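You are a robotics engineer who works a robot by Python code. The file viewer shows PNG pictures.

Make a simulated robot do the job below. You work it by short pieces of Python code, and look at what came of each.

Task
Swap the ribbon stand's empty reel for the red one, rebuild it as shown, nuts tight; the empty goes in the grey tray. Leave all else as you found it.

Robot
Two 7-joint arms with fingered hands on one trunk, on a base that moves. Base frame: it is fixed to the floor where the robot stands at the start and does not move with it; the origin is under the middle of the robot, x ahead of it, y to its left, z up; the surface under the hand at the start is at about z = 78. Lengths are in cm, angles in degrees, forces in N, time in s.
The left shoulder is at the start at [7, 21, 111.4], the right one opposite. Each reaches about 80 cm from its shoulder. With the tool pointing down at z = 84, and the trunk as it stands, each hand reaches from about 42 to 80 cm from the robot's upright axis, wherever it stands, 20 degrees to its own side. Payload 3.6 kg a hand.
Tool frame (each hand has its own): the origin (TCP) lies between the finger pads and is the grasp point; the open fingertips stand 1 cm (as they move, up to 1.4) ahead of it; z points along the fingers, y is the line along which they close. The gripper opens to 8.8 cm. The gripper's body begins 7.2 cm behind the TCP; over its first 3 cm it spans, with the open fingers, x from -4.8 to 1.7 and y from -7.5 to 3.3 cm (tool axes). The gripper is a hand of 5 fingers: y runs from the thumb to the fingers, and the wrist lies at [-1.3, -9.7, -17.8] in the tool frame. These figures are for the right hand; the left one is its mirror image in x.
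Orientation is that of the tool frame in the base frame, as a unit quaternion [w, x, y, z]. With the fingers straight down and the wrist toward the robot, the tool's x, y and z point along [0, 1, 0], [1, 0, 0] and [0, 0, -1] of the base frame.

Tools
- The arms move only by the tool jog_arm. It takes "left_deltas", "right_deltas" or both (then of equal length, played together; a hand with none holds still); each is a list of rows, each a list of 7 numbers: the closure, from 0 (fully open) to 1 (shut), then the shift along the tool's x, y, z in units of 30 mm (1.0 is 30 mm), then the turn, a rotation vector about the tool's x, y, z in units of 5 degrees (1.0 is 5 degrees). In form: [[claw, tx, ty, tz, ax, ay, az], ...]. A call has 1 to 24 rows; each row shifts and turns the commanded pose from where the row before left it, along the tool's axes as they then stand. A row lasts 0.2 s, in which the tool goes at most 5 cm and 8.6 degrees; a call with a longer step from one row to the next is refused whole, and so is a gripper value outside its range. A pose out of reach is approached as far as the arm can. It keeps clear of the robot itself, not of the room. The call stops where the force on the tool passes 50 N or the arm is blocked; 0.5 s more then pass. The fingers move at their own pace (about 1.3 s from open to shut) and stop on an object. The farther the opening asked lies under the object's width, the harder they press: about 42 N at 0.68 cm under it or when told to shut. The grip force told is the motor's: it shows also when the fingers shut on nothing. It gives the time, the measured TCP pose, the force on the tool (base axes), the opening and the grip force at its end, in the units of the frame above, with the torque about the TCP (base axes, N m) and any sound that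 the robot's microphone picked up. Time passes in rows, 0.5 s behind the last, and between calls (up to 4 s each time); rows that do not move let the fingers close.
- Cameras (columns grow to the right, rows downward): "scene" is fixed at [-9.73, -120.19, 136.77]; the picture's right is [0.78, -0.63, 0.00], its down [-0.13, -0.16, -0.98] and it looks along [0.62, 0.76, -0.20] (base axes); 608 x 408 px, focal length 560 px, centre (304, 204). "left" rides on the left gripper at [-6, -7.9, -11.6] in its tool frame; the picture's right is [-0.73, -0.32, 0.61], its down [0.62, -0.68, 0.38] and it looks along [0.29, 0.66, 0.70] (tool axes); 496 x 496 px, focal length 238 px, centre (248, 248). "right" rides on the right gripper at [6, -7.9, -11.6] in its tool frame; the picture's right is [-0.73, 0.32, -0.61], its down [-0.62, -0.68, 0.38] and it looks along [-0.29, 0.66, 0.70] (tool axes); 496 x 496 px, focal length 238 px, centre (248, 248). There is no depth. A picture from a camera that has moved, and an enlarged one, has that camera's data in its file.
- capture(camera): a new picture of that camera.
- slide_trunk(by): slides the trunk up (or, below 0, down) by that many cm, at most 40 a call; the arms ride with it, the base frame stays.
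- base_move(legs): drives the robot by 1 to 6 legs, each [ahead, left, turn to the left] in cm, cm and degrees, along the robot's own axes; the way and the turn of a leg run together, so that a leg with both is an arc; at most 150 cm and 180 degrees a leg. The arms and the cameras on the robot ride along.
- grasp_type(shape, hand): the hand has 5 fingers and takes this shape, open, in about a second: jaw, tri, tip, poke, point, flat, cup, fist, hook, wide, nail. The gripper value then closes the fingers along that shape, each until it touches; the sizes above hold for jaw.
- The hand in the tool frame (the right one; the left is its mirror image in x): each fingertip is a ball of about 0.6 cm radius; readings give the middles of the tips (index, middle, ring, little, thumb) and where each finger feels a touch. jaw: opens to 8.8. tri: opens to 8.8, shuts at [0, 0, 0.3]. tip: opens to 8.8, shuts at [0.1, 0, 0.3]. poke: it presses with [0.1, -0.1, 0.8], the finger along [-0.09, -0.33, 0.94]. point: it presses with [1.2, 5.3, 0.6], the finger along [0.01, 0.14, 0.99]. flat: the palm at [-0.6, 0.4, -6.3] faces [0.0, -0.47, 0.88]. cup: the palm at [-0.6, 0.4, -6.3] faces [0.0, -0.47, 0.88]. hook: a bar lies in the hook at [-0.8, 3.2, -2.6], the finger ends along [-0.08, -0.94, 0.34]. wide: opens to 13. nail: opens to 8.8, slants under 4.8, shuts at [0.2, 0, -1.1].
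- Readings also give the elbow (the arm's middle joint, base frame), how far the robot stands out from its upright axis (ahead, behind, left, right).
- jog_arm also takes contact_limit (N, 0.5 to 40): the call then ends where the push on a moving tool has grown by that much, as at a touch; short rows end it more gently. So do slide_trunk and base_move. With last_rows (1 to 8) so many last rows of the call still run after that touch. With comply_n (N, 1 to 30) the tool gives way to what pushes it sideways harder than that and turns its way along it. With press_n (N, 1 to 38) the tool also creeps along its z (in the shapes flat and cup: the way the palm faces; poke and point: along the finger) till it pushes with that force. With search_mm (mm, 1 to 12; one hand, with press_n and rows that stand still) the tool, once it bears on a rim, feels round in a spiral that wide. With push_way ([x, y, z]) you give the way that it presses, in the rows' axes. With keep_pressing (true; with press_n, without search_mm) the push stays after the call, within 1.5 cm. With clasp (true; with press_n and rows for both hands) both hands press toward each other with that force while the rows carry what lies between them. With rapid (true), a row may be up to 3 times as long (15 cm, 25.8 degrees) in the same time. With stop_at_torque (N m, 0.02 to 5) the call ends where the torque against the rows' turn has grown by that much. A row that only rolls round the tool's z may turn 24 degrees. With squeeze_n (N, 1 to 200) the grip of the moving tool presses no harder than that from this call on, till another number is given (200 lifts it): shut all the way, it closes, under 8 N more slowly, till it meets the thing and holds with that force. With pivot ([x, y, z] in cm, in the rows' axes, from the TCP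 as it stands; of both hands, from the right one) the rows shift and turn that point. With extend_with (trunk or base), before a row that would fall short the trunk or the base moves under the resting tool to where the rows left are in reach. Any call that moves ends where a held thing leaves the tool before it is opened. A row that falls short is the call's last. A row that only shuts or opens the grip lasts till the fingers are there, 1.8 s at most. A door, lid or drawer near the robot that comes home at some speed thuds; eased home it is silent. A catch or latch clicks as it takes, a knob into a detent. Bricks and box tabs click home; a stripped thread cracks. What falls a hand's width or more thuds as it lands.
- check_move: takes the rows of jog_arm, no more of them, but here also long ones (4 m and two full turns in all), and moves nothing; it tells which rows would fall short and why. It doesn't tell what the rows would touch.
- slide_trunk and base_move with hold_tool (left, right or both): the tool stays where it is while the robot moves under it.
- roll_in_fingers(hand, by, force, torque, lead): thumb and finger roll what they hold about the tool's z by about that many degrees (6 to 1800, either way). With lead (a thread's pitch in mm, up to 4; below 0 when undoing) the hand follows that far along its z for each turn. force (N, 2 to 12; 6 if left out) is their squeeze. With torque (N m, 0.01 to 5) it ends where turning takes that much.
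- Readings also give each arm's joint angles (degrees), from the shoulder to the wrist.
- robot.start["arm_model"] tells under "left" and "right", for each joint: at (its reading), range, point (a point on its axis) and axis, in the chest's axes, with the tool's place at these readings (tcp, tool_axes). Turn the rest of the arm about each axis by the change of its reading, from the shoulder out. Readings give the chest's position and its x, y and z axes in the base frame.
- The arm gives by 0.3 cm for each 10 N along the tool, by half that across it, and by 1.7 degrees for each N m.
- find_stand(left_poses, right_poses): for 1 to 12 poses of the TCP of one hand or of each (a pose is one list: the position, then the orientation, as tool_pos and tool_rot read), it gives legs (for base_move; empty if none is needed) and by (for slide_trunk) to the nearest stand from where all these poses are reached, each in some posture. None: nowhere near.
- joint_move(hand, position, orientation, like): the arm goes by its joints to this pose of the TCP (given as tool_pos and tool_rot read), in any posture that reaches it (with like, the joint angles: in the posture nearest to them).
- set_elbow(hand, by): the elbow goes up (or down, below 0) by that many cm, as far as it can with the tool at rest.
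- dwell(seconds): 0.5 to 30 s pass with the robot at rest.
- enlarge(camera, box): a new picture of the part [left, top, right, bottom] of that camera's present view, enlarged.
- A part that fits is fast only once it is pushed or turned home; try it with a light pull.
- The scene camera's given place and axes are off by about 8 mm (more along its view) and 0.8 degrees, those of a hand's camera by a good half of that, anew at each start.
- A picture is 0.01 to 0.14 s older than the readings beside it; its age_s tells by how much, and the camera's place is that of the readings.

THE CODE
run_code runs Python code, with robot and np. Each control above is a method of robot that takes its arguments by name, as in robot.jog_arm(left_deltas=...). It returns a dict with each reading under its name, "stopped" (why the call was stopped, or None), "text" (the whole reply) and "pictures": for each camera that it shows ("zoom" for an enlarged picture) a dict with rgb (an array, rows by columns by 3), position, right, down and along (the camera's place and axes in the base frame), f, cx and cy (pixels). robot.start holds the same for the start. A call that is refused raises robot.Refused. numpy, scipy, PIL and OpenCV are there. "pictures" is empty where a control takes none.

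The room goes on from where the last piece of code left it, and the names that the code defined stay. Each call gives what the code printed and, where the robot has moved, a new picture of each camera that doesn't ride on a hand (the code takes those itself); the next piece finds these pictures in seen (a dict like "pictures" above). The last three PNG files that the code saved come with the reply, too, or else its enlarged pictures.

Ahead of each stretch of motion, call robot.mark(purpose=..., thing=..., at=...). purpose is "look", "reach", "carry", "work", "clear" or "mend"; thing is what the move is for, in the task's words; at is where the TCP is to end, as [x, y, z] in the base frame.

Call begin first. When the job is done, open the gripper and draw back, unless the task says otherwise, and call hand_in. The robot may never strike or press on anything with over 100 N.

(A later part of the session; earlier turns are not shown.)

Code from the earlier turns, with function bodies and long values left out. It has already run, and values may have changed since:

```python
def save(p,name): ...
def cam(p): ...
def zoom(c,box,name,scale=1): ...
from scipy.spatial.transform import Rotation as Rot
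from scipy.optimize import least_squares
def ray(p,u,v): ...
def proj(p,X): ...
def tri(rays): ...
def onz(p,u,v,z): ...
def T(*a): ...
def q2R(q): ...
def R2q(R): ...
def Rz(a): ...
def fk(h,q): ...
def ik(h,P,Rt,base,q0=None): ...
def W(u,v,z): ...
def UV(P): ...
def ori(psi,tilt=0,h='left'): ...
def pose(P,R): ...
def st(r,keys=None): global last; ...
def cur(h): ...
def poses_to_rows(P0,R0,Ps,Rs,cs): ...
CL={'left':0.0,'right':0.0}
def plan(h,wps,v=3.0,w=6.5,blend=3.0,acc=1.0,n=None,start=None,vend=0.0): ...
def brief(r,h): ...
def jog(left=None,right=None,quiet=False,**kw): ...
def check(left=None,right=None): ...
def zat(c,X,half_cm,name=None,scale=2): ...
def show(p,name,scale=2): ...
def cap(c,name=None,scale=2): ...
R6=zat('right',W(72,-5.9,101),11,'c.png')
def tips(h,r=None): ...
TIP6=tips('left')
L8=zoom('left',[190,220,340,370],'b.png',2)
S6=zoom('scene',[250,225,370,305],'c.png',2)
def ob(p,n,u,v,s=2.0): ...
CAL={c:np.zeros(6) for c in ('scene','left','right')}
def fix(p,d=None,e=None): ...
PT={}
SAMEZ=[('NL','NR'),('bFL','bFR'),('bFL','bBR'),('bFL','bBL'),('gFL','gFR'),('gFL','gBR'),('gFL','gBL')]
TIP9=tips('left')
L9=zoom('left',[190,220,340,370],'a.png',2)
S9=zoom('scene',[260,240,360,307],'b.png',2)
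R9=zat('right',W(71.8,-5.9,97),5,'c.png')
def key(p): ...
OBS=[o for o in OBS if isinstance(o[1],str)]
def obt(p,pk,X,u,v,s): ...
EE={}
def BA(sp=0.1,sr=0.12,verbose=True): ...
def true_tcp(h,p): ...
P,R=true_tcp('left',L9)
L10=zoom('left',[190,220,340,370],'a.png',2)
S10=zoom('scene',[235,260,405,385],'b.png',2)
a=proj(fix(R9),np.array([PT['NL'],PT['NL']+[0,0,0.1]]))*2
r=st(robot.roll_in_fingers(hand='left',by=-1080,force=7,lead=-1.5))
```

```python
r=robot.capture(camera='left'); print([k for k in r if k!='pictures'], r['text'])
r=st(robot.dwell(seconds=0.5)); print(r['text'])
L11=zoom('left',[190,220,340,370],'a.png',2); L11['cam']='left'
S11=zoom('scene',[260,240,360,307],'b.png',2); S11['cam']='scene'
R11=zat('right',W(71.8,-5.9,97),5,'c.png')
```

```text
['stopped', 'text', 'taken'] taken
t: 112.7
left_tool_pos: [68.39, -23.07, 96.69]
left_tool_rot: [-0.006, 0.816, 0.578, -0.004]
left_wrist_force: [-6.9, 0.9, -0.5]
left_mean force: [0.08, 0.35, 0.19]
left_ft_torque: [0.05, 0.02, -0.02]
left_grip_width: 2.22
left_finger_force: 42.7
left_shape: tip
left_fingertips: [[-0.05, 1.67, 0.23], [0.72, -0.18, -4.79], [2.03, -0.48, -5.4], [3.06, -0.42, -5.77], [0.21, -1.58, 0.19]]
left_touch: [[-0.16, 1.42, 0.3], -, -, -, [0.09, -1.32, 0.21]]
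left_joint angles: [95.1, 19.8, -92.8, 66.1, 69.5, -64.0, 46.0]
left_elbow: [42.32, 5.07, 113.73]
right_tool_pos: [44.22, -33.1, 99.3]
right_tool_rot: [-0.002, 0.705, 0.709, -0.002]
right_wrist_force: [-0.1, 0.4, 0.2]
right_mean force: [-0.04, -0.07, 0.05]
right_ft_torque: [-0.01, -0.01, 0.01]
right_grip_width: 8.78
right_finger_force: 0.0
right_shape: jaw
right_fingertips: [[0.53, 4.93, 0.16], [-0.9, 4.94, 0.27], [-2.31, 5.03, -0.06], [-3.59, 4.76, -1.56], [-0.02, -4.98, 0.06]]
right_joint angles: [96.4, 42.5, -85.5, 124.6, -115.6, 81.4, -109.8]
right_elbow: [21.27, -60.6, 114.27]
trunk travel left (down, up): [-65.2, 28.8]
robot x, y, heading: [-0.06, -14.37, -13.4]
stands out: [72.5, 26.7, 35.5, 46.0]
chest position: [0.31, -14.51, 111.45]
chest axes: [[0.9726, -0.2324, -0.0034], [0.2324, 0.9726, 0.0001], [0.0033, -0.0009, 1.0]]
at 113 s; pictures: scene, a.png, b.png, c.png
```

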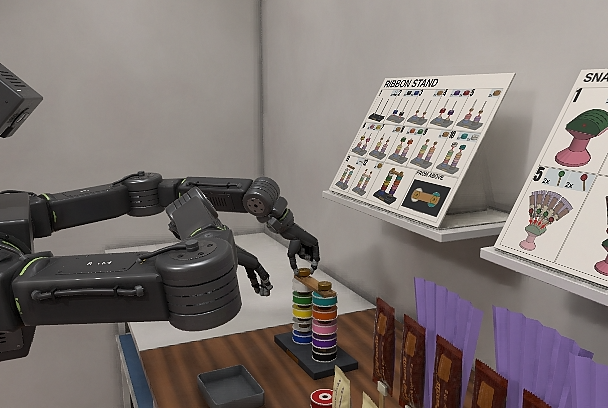

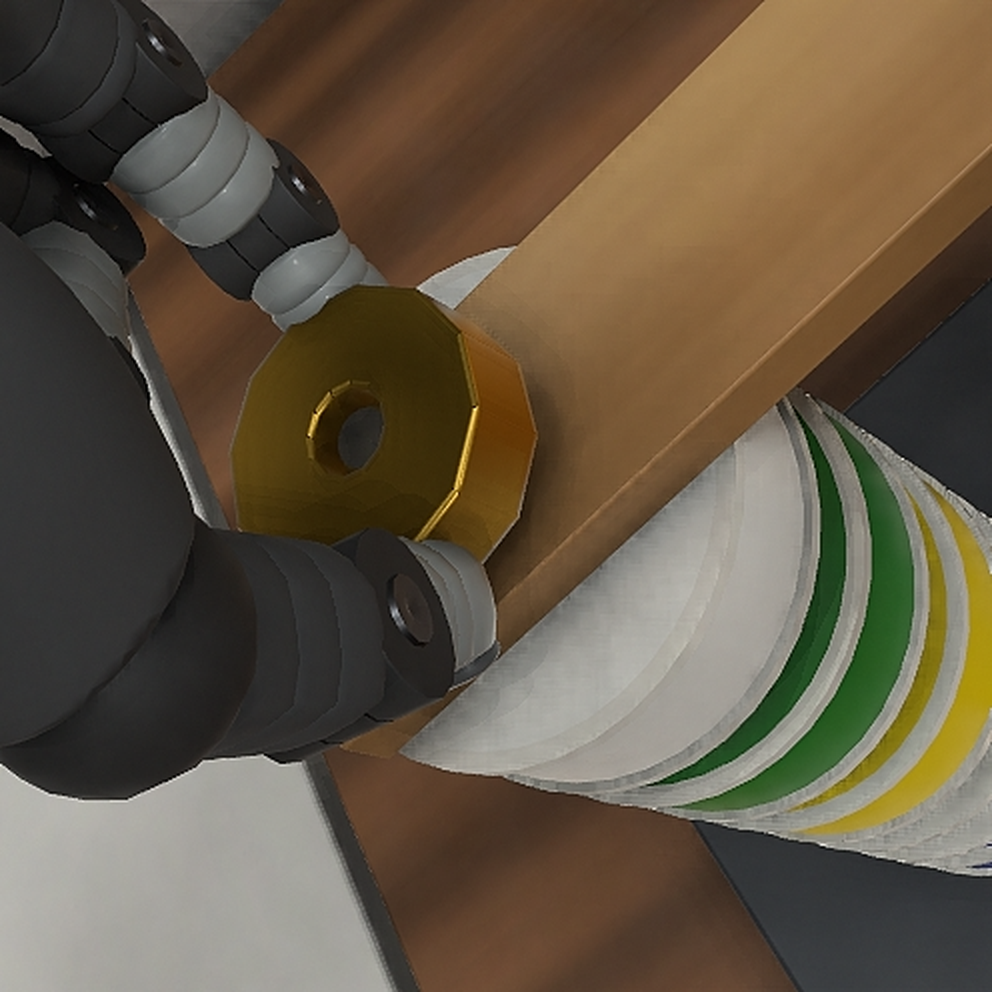

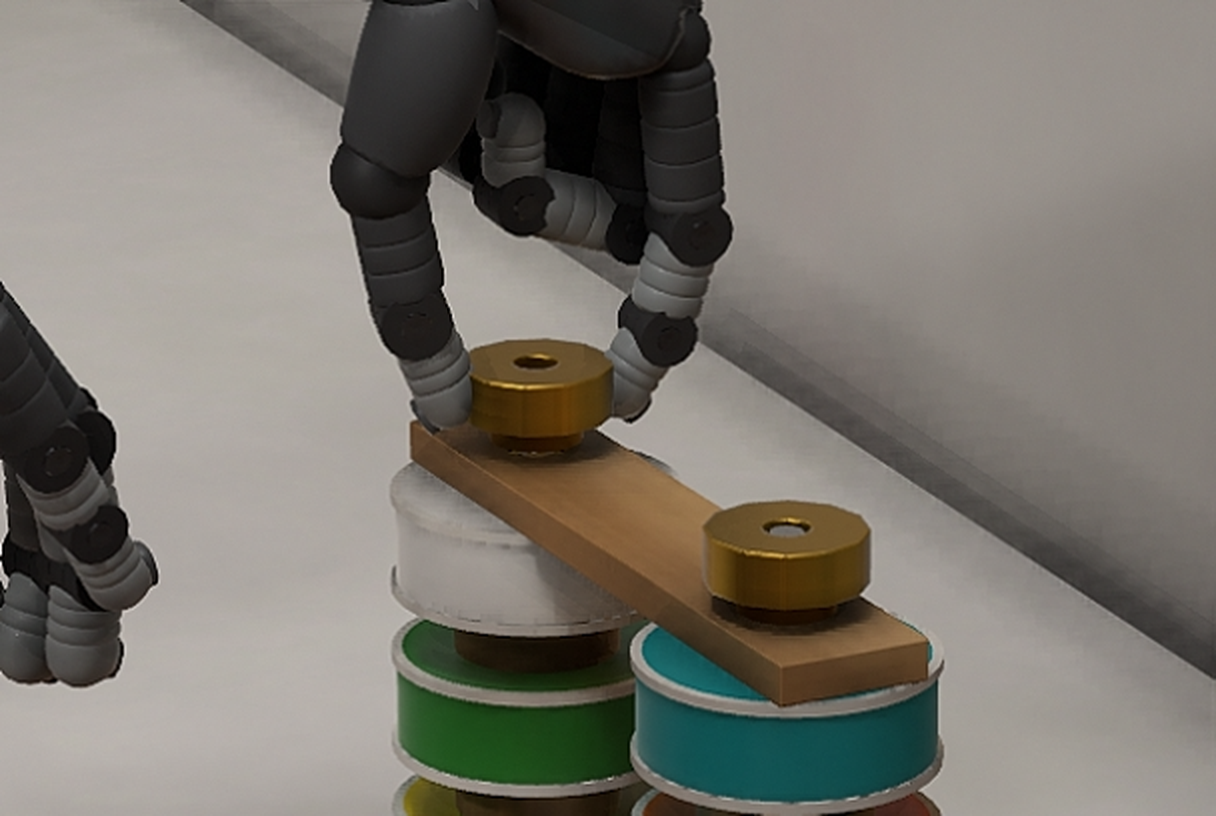

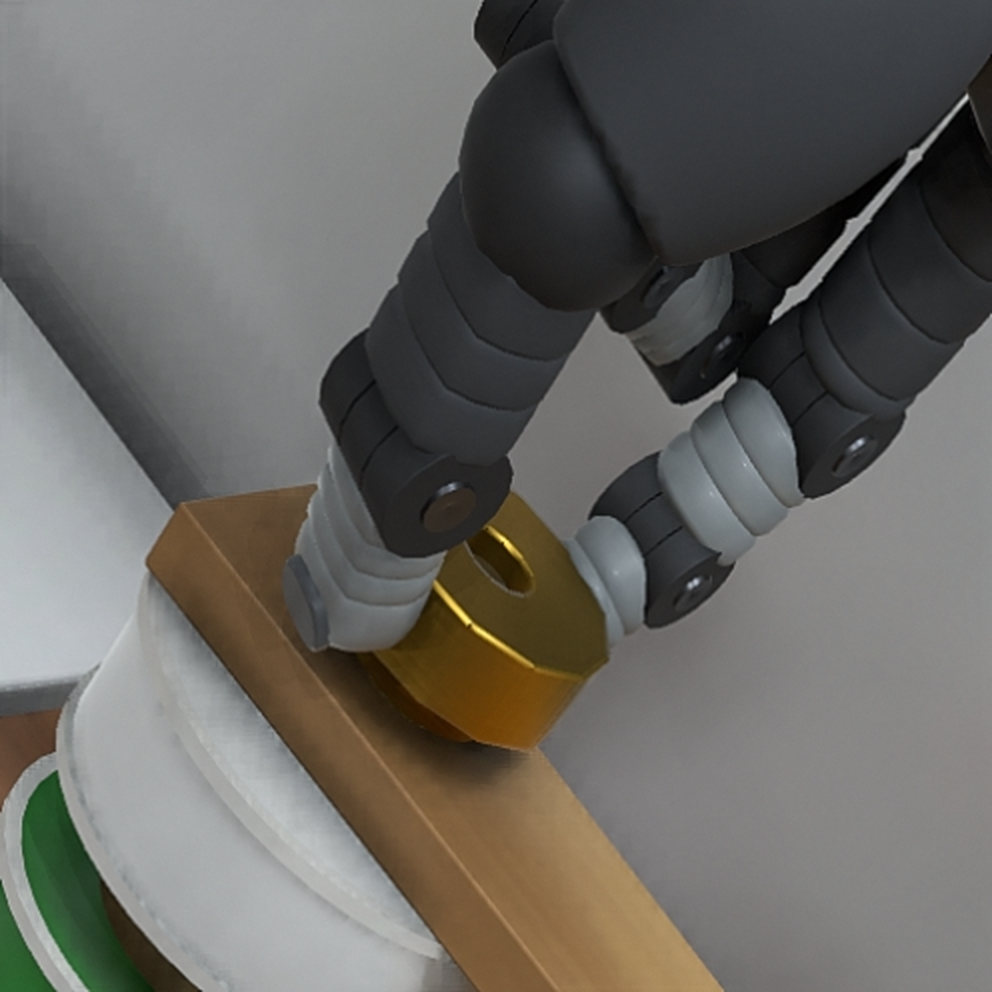

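```python
def roll_rows(c,deg,dz=0.0,peak=23.0):
    """smooth roll about tool z by deg; the small end rows carry the lead dz (cm)"""
    s=np.sign(deg); a=abs(deg)
    if a<=16: st_=[a/2,a/2]
    else:
        n=int(np.ceil((a-14)/peak)); st_=[8]+[(a-14)/n]*n+[6]
    rows=[[c,0,0,0,0,0,float(s*x/5)] for x in st_]
    rows[0][3]=dz/6; rows[-1][3]=dz/6
    return rows
CL['left']=1.0
check(left=roll_rows(1,-65)+roll_rows(1,130))
def psi(h):
    y=UV(cur(h)[1][:,1]); return np.degrees(np.arctan2(y[1],y[0]))
print(psi('left'))
base=(0.3,-14.5,-13.44,111.5)
q0=np.array(last['left_joint angles'])
for ps in (-70,-50,-30,0,30,50,70):
    q,e,el=ik('left',W(71.9,-5.95,96.8),ori(ps,0),base,q0); print(ps,q.round(0),round(e,2),UV(el).round(0))
```

```text
every row is in reach
left fingertips at the last pose, as now bent (base frame): [[68.5, -24.8, 96.5], [69.2, -22.8, 101.6], [70.6, -22.4, 102.2], [71.6, -22.3, 102.6], [68.5, -21.5, 96.6]]
-5.57740459266661
-70 [  98.    7. -116.   25.  148.  -67.  -62.] 0.0 [ 41.   9. 115.]
-50 [ 108.   14. -127.   50.  145.  -45.  -34.] 0.0 [ 40.  13. 119.]
-30 [ 115.   12. -139.   61.  136.  -33.   -1.] 0.0 [ 39.  12. 123.]
0 [ 120.    4. -147.   66.  114.  -36.   53.] 0.0 [ 38.   8. 125.]
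30 [ 118.   -4. -147.   57.  110.  -55.   82.] 0.0 [ 39.   4. 124.]
50 [ 111.  -10. -147.   42.  113.  -71.   92.] 0.0 [ 39.   1. 120.]
70 [ 107.  -13. -147.   32.  114.  -81.  104.] 1.48 [ 39.  -1. 118.]
at 113 s; pictures: scene
```

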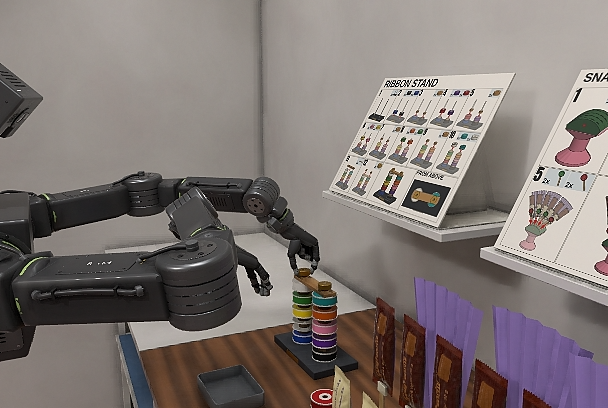

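```python
robot.mark(purpose='work',thing='left nut',at=[float(x) for x in W(71.92,-5.95,96.9)])
OPEN=0.56
def hold(c,n=1): return [[c,0,0,0,0,0,0] for _ in range(n)]
rows=roll_rows(1,-45,-0.02,16)+hold(1)+hold(OPEN)+roll_rows(OPEN,95,-0.08,17)+hold(OPEN)+hold(1)+roll_rows(1,-95,-0.04,17)
print(len(rows))
r=jog(left=rows,squeeze_n=10); print(psi('left'),r['left_fingertips'])
L12=zoom('left',[190,220,340,370],'a.png',2); L12['cam']='left'
S12=zoom('scene',[260,240,360,307],'b.png',2); S12['cam']='scene'
R12=zat('right',W(71.8,-5.9,97),5,'c.png')
```

```text
22
t=120.1 left uvz=[72.02 -5.96 96.92] z-axis=[-0.01  0.   -1.  ] y-axis=[ 0.77  0.64 -0.01] F=[-3.68  1.98 -0.2 ] tq=[-0.04, -0.01, -0.02] w=2.06 gf=9.7 q=[105.1, 2.7, -116.5, 50.7, 80.8, -77.8, 88.5]
    left_touch : [[0.04, 1.28, 0.3], None, None, None, [0.01, -1.49, 0.32]]
    left joints allow a turn about the tool's z of : [110.0, -10.0]
39.693399050850196 [[0.06, 1.56, 0.24], [0.69, -0.2, -4.84], [2.06, -0.41, -5.48], [3.1, -0.39, -5.83], [0.01, -1.89, 0.24]]
at 120 s; pictures: scene, a.png, b.png, c.png
```

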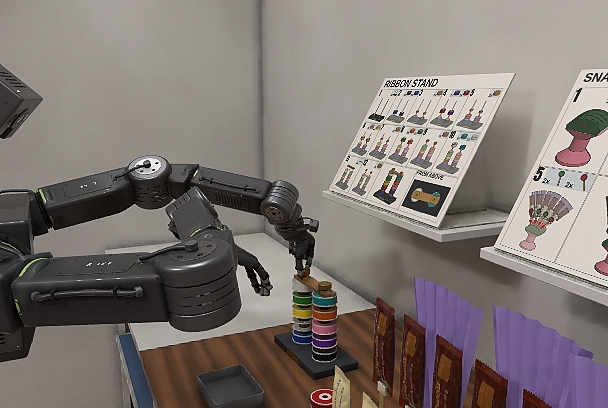

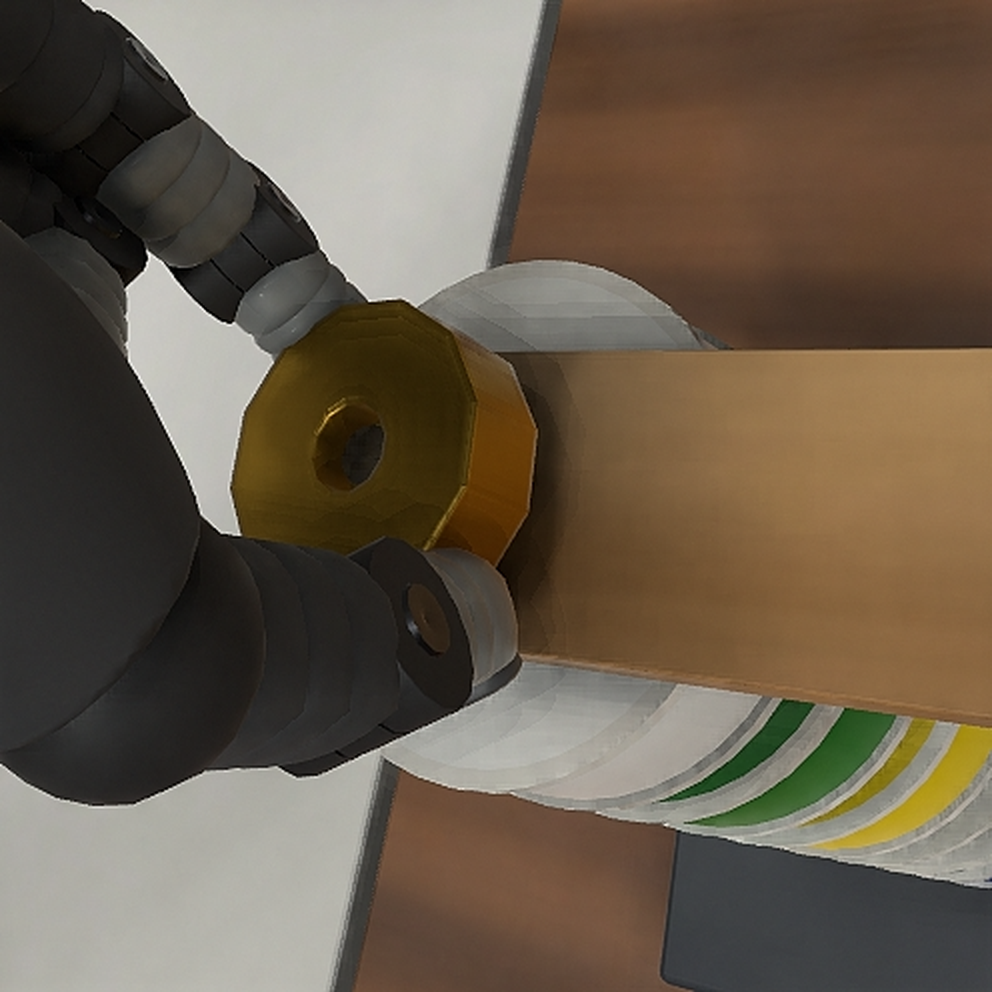

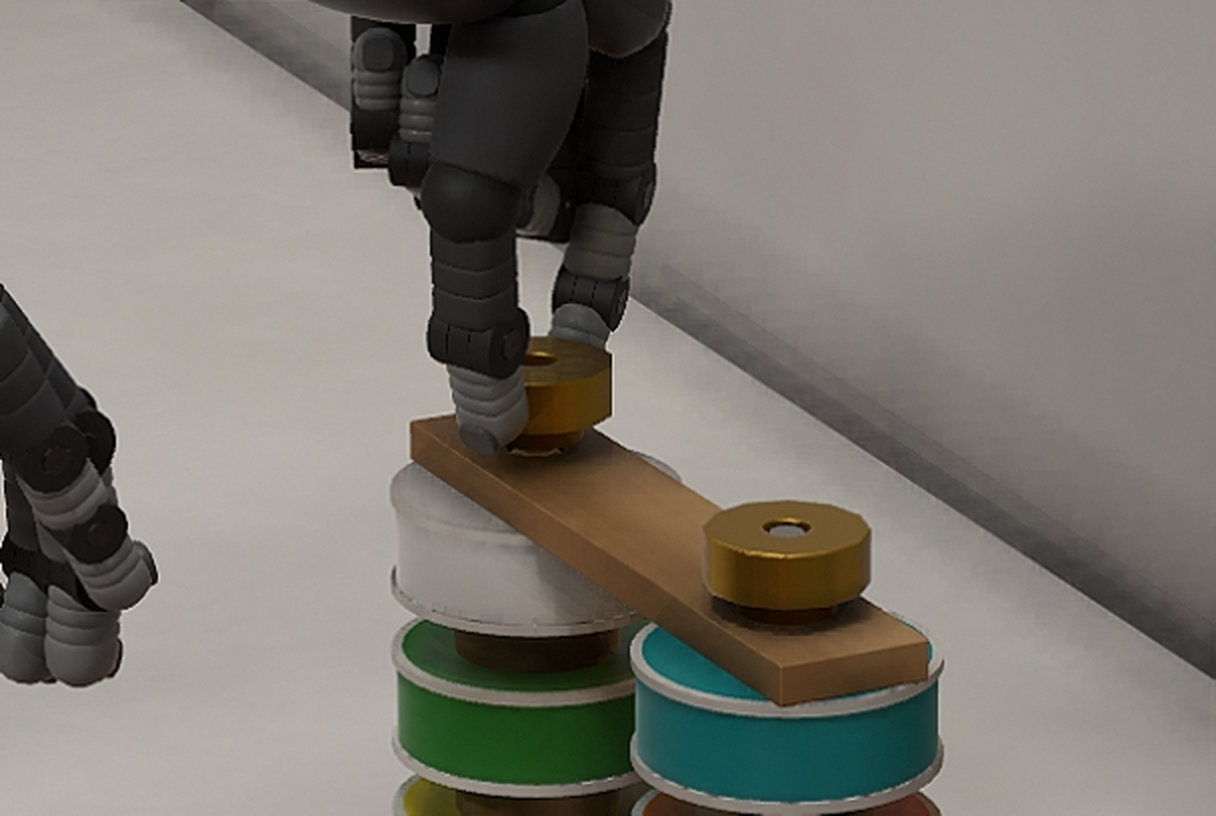

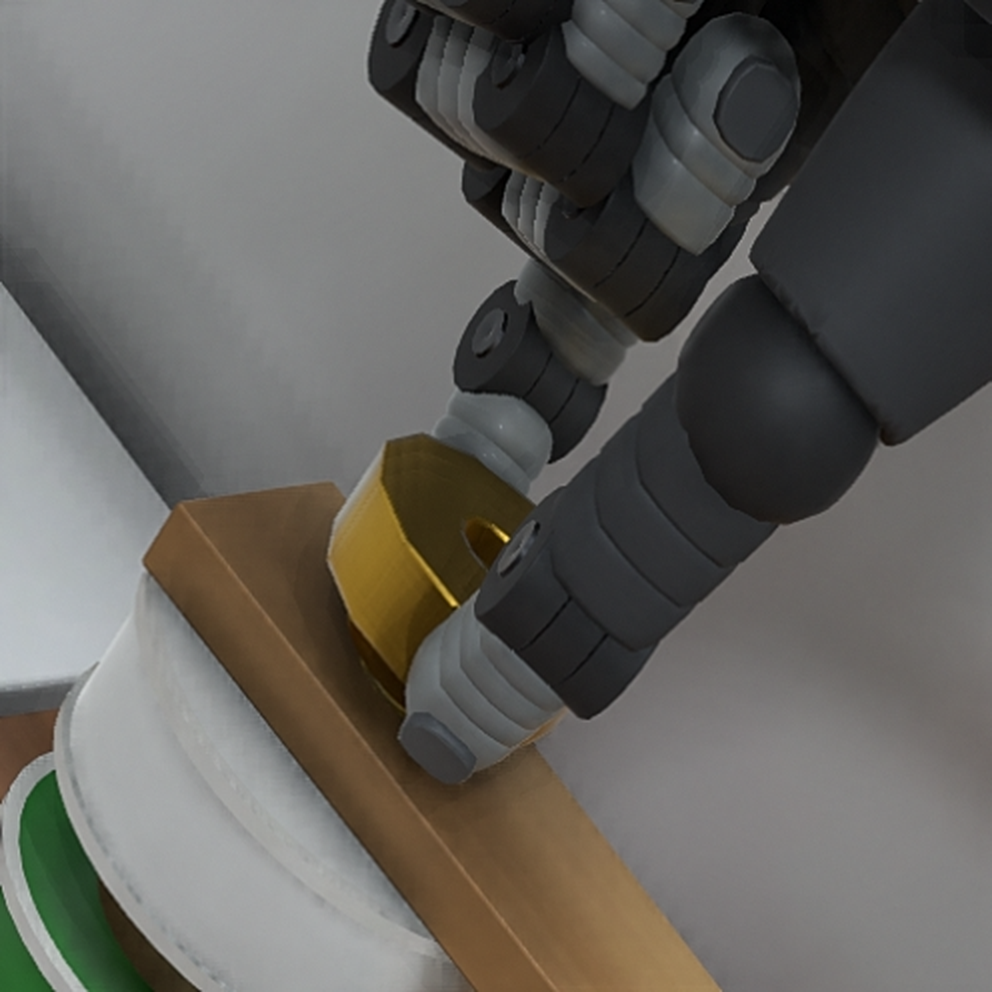

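```python
def nut_top(cols,rows=(140,200),box=[260,240,360,307],n=3):
    im=np.mean([np.asarray(robot.enlarge(camera='scene',box=box)['pictures']['zoom']['rgb'],float) for _ in range(n)],0)
    sat=(im[...,0]-im[...,2])
    out=[]
    for c in range(*cols):
        s=sat[rows[0]:rows[1],c]; i=np.argmax(s>35)
        out.append(rows[0]+i-1+(35-s[i-1])/(s[i]-s[i-1]+1e-6))
    return float(np.mean(out))
def top_of(p,cols,rows=(140,200)):
    im=np.asarray(p['rgb'],float); sat=im[...,0]-im[...,2]; out=[]
    for c in range(*cols):
        s=sat[rows[0]:rows[1],c]; i=np.argmax(s>35); out.append(rows[0]+i-1+(35-s[i-1])/(s[i]-s[i-1]+1e-6))
    return float(np.mean(out))
COLS=(266,290)
T0=top_of(S9,COLS); print(T0,[(T0-top_of(p,COLS))/26.7 for p in (S11,S12)])
def stroke(h,deg,dz,shift=(0,0,0),**kw):
    back=roll_rows(OPEN,-deg,0,19)
    back[0][1:4]=[s/3 for s in shift]
    rows=hold(OPEN)+back+hold(OPEN)+hold(1)+roll_rows(1,deg,dz,19)
    return jog(**{h:rows},quiet=True,**kw)
def line(h,r): print(r['t'],UV(r[h+'_tool_pos']),'F',UV(r[h+'_wrist_force']),'tq',r[h+'_ft_torque'],'tips',r[h+'_fingertips'][0],r[h+'_fingertips'][4],r.get('sound',''),r['stopped'] or '')
for i in range(4):
    r=stroke('left',-95,-0.035,(0,-0.06,0) if i==0 else (0,0,0)); line('left',r)
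    print('  rise',(T0-nut_top(COLS))/26.7)
L13=zoom('left',[190,220,340,370],'a.png',2); L13['cam']='left'
S13=zoom('scene',[260,240,360,307],'b.png',2); S13['cam']='scene'
R13=zat('right',W(71.8,-5.9,97),5,'c.png')
```

```text
174.27018992210682 [0.1593145450740505, 0.08947104252046657]
125.8 [72.04 -5.99 96.93] F [ 0.97  1.06 -1.9 ] tq [-0.01, -0.01, 0.02] tips [0.06, 1.56, 0.24] [0.01, -1.93, 0.21]  
  rise 0.1396212774359858
131.8 [71.97 -6.06 96.93] F [-0.33  1.77  0.3 ] tq [0.0, 0.0, -0.01] tips [0.06, 1.56, 0.24] [0.12, -1.93, 0.22]  
  rise 0.18989344577917838
137.4 [71.97 -6.03 96.92] F [-0.99  0.68  0.  ] tq [-0.01, -0.01, -0.07] tips [0.06, 1.56, 0.24] [0.12, -1.93, 0.22]  
  rise 0.17448159584006256
143.5 [72.   -6.   96.96] F [-1.5   1.07  0.4 ] tq [-0.01, 0.02, -0.04] tips [0.06, 1.56, 0.24] [0.12, -1.93, 0.22]  
  rise 0.2502031572329285
at 144 s; pictures: scene, a.png, b.png, c.png
```

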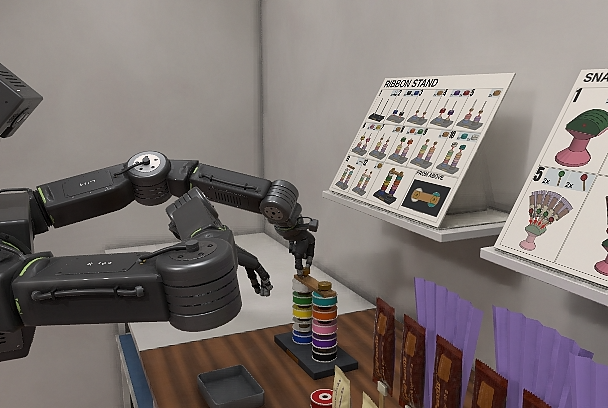

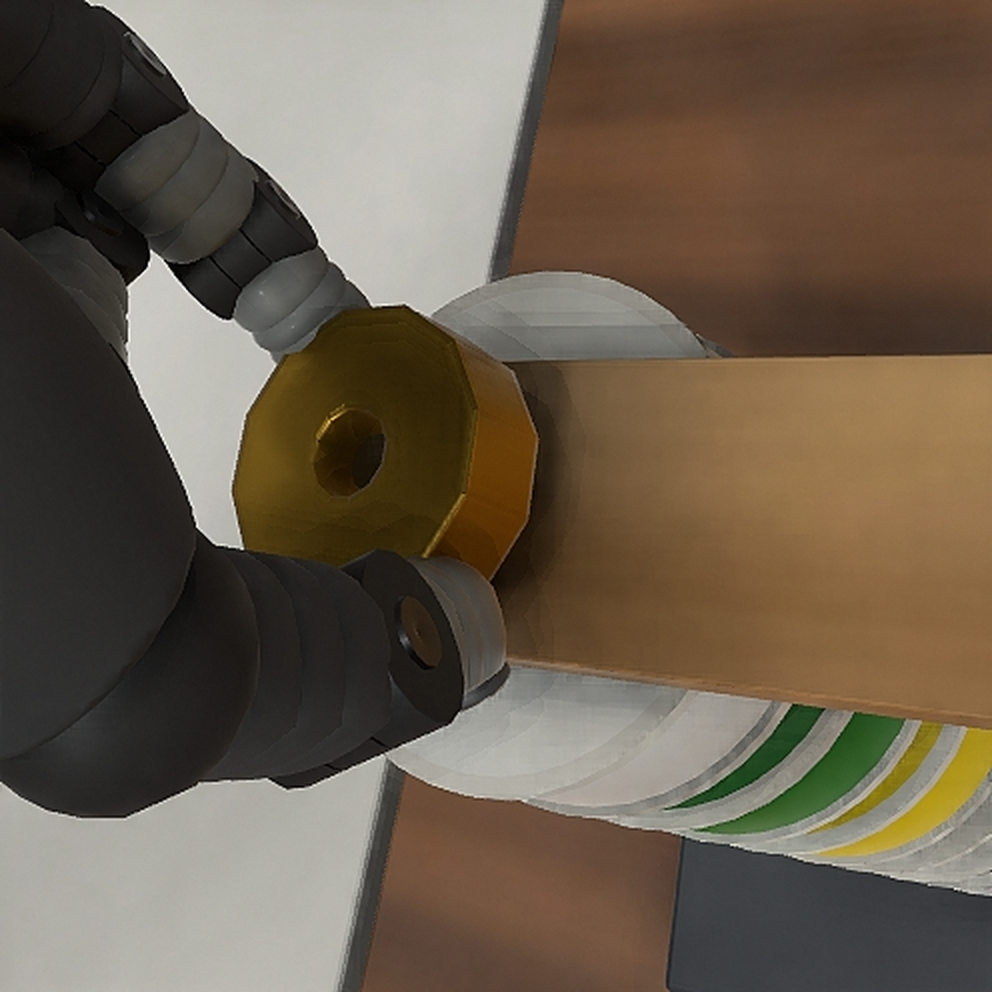

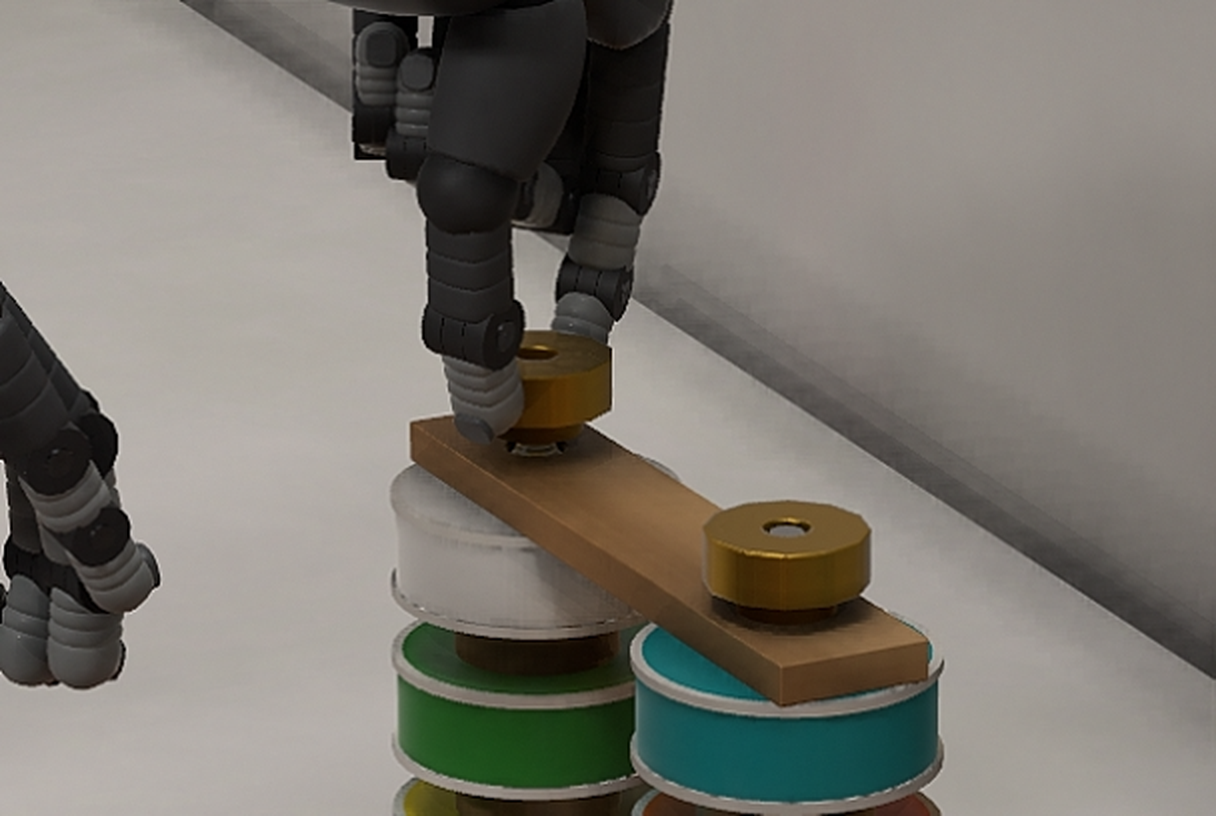

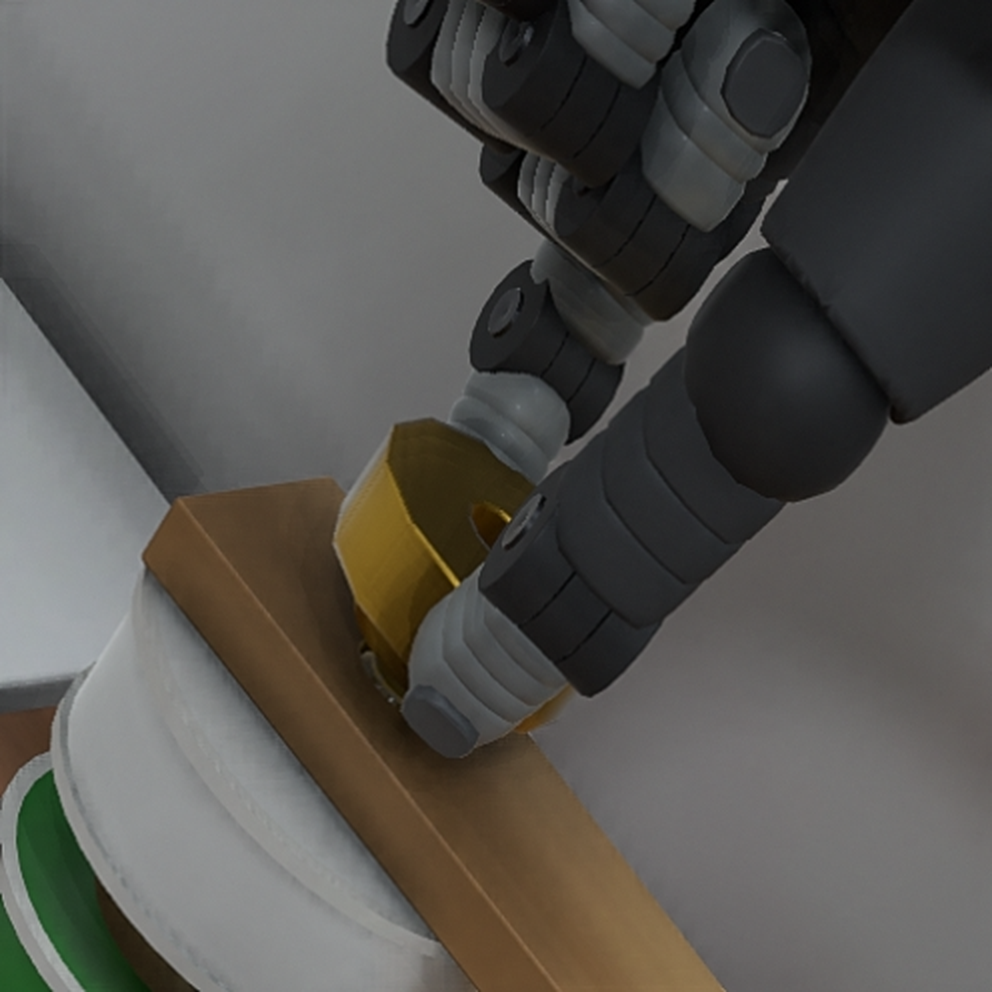

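```python
COLS=(264,274)
T0=top_of(S9,COLS); print(T0,[(T0-top_of(p,COLS))/26.7 for p in (S11,S12,S13)])
def stroke(h,deg,dz,shift=(0,0,0),pull=0.0,**kw):
    back=roll_rows(OPEN,-deg,0,19)
    back[0][1:4]=[s/3 for s in shift]
    fw=roll_rows(1,deg,dz,19); fw[-1][3]-=pull/3
    rows=hold(OPEN)+back+hold(OPEN)+hold(1)+fw+(hold(1,3) if pull else [])
    return jog(**{h:rows},quiet=True,**kw)
pl=0
for i in range(3):
    r=stroke('left',-95,-0.033,(0,0,pl),pull=0.15); pl=0.15; line('left',r)
    print('  mean',r.get('left_mean force'),'rise',(T0-nut_top(COLS))/26.7)
    if r['left_mean force'][2]>-1.0: break
L13=zoom('left',[190,220,340,370],'a.png',2); L13['cam']='left'
S14=zoom('scene',[260,240,360,307],'b.png',2); S14['cam']='scene'
R13=zat('right',W(71.8,-5.9,97),5,'c.png')
```

```text
173.5935748911486 [0.15795866979087098, 0.1556926908831186, 0.29260353384860005]
149.7 [71.98 -6.02 97.25] F [ 1.    0.97 -4.5 ] tq [-0.02, 0.06, -0.04] tips [-0.01, 1.79, 0.27] [0.14, -1.87, 0.23]  
  mean [0.82, 0.71, -3.47] rise 0.3281221532262329
156.0 [71.98 -5.99 97.26] F [ 2.6   1.98 -1.7 ] tq [-0.01, -0.04, -0.01] tips [-0.01, 1.72, 0.4] [0.0, -1.93, 0.2]  
  mean [2.26, 1.45, -2.1] rise 0.35010621403964126
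162.2 [71.93 -6.14 97.16] F [ 1.52 -0.76 -1.5 ] tq [0.0, -0.01, -0.1] tips [0.0, 1.69, 0.27] [-0.1, -1.8, 0.22]  
  mean [1.64, -0.54, -2.22] rise 0.3543829575950992
at 162 s; pictures: scene, a.png, b.png, c.png
```

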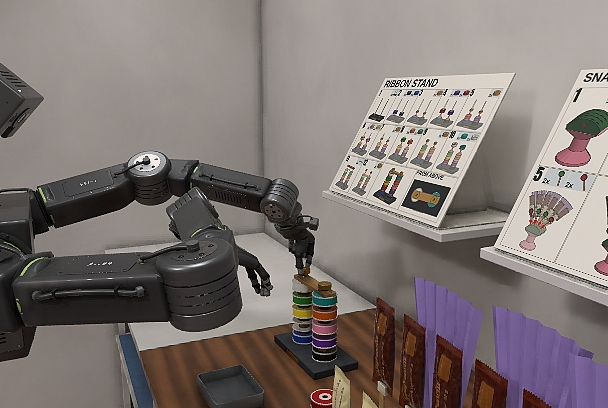

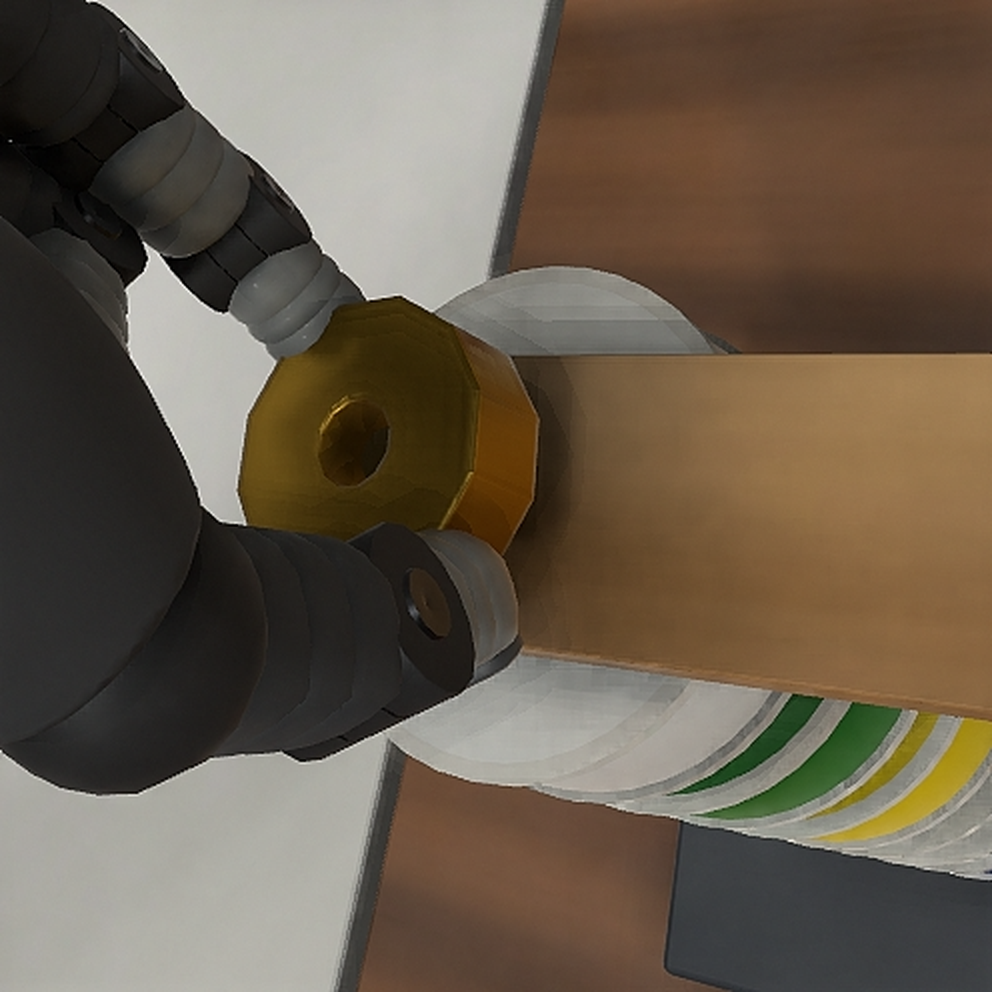

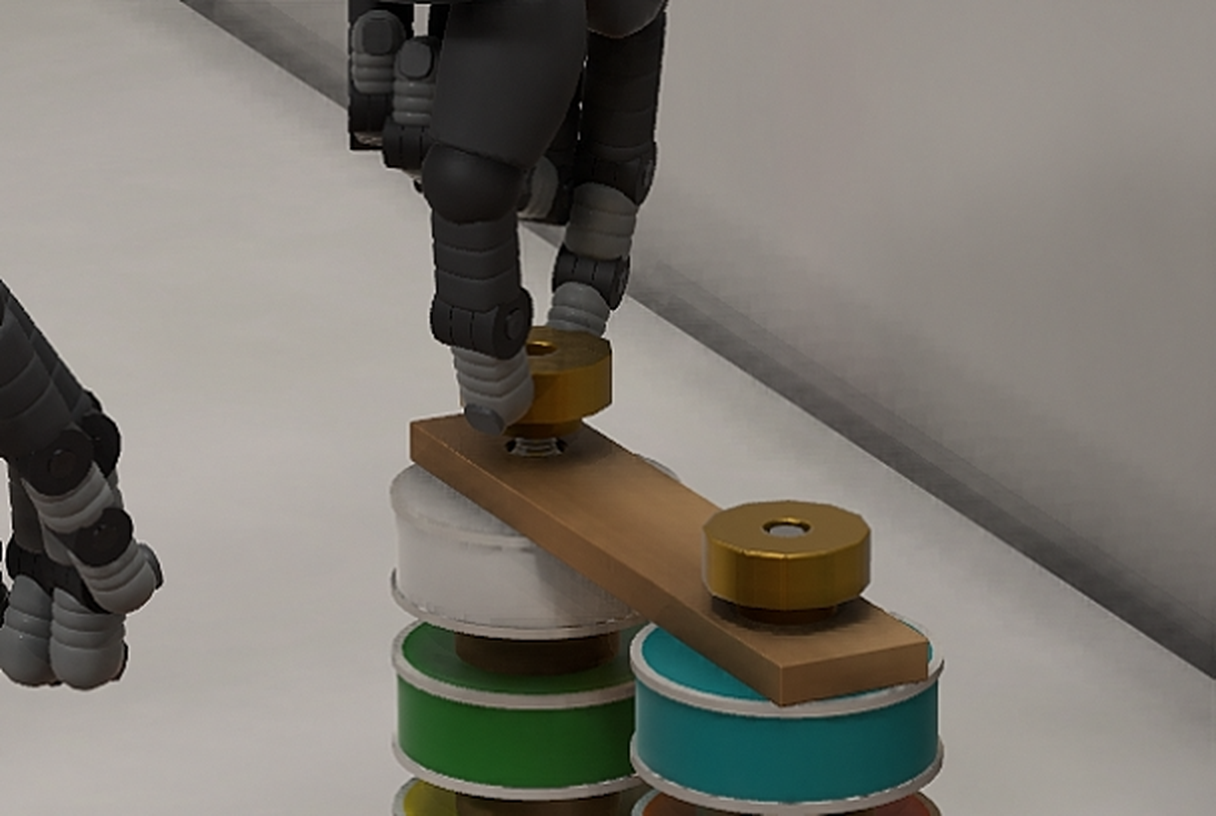

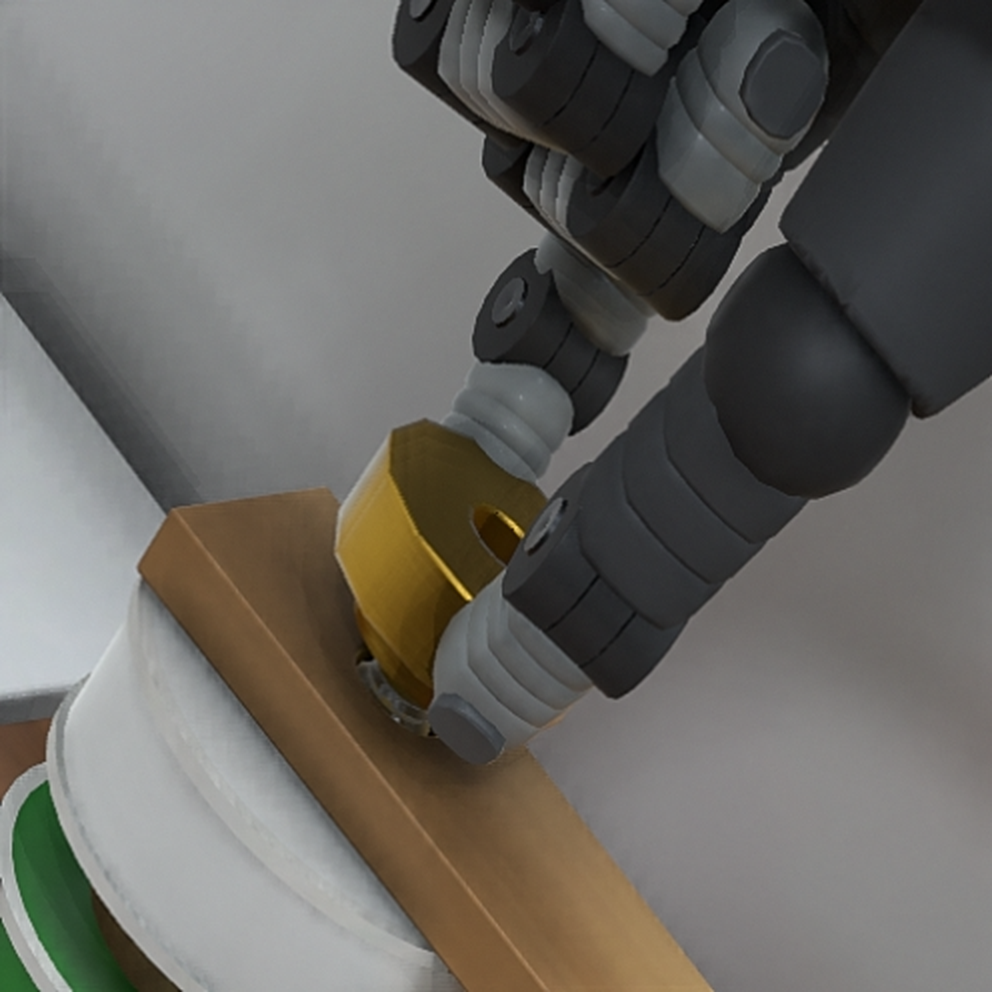

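```python
NS=7
for i in range(6):
    r=stroke('left',-95,-0.028,(0,0,pl),pull=0.15); pl=0.15; line('left',r); NS+=1
    print('  mean',r.get('left_mean force'),'rise',(T0-nut_top(COLS))/26.7)
    if r['left_mean force'][2]>-1.0: break
L13=zoom('left',[190,220,340,370],'a.png',2); L13['cam']='left'
S14=zoom('scene',[260,240,360,307],'b.png',2); S14['cam']='scene'
R13=zat('right',W(71.8,-5.9,97),5,'c.png')
```

```text
168.4 [71.97 -6.1  97.38] F [ 0.63  0.36 -4.7 ] tq [-0.02, -0.01, 0.01] tips [0.0, 1.69, 0.27] [0.03, -1.87, 0.22]  
  mean [0.59, 0.99, -3.94] rise 0.4109854013740523
175.0 [72.17 -6.11 97.33] F [ 0.73  0.8  -0.2 ] tq [0.0, -0.01, -0.02] tips [-0.1, 1.6, 0.39] [-0.07, -2.09, 0.19]  
  mean [0.4, 1.4, -0.16] rise 0.5595434656258088
at 175 s; pictures: scene, a.png, b.png, c.png
```

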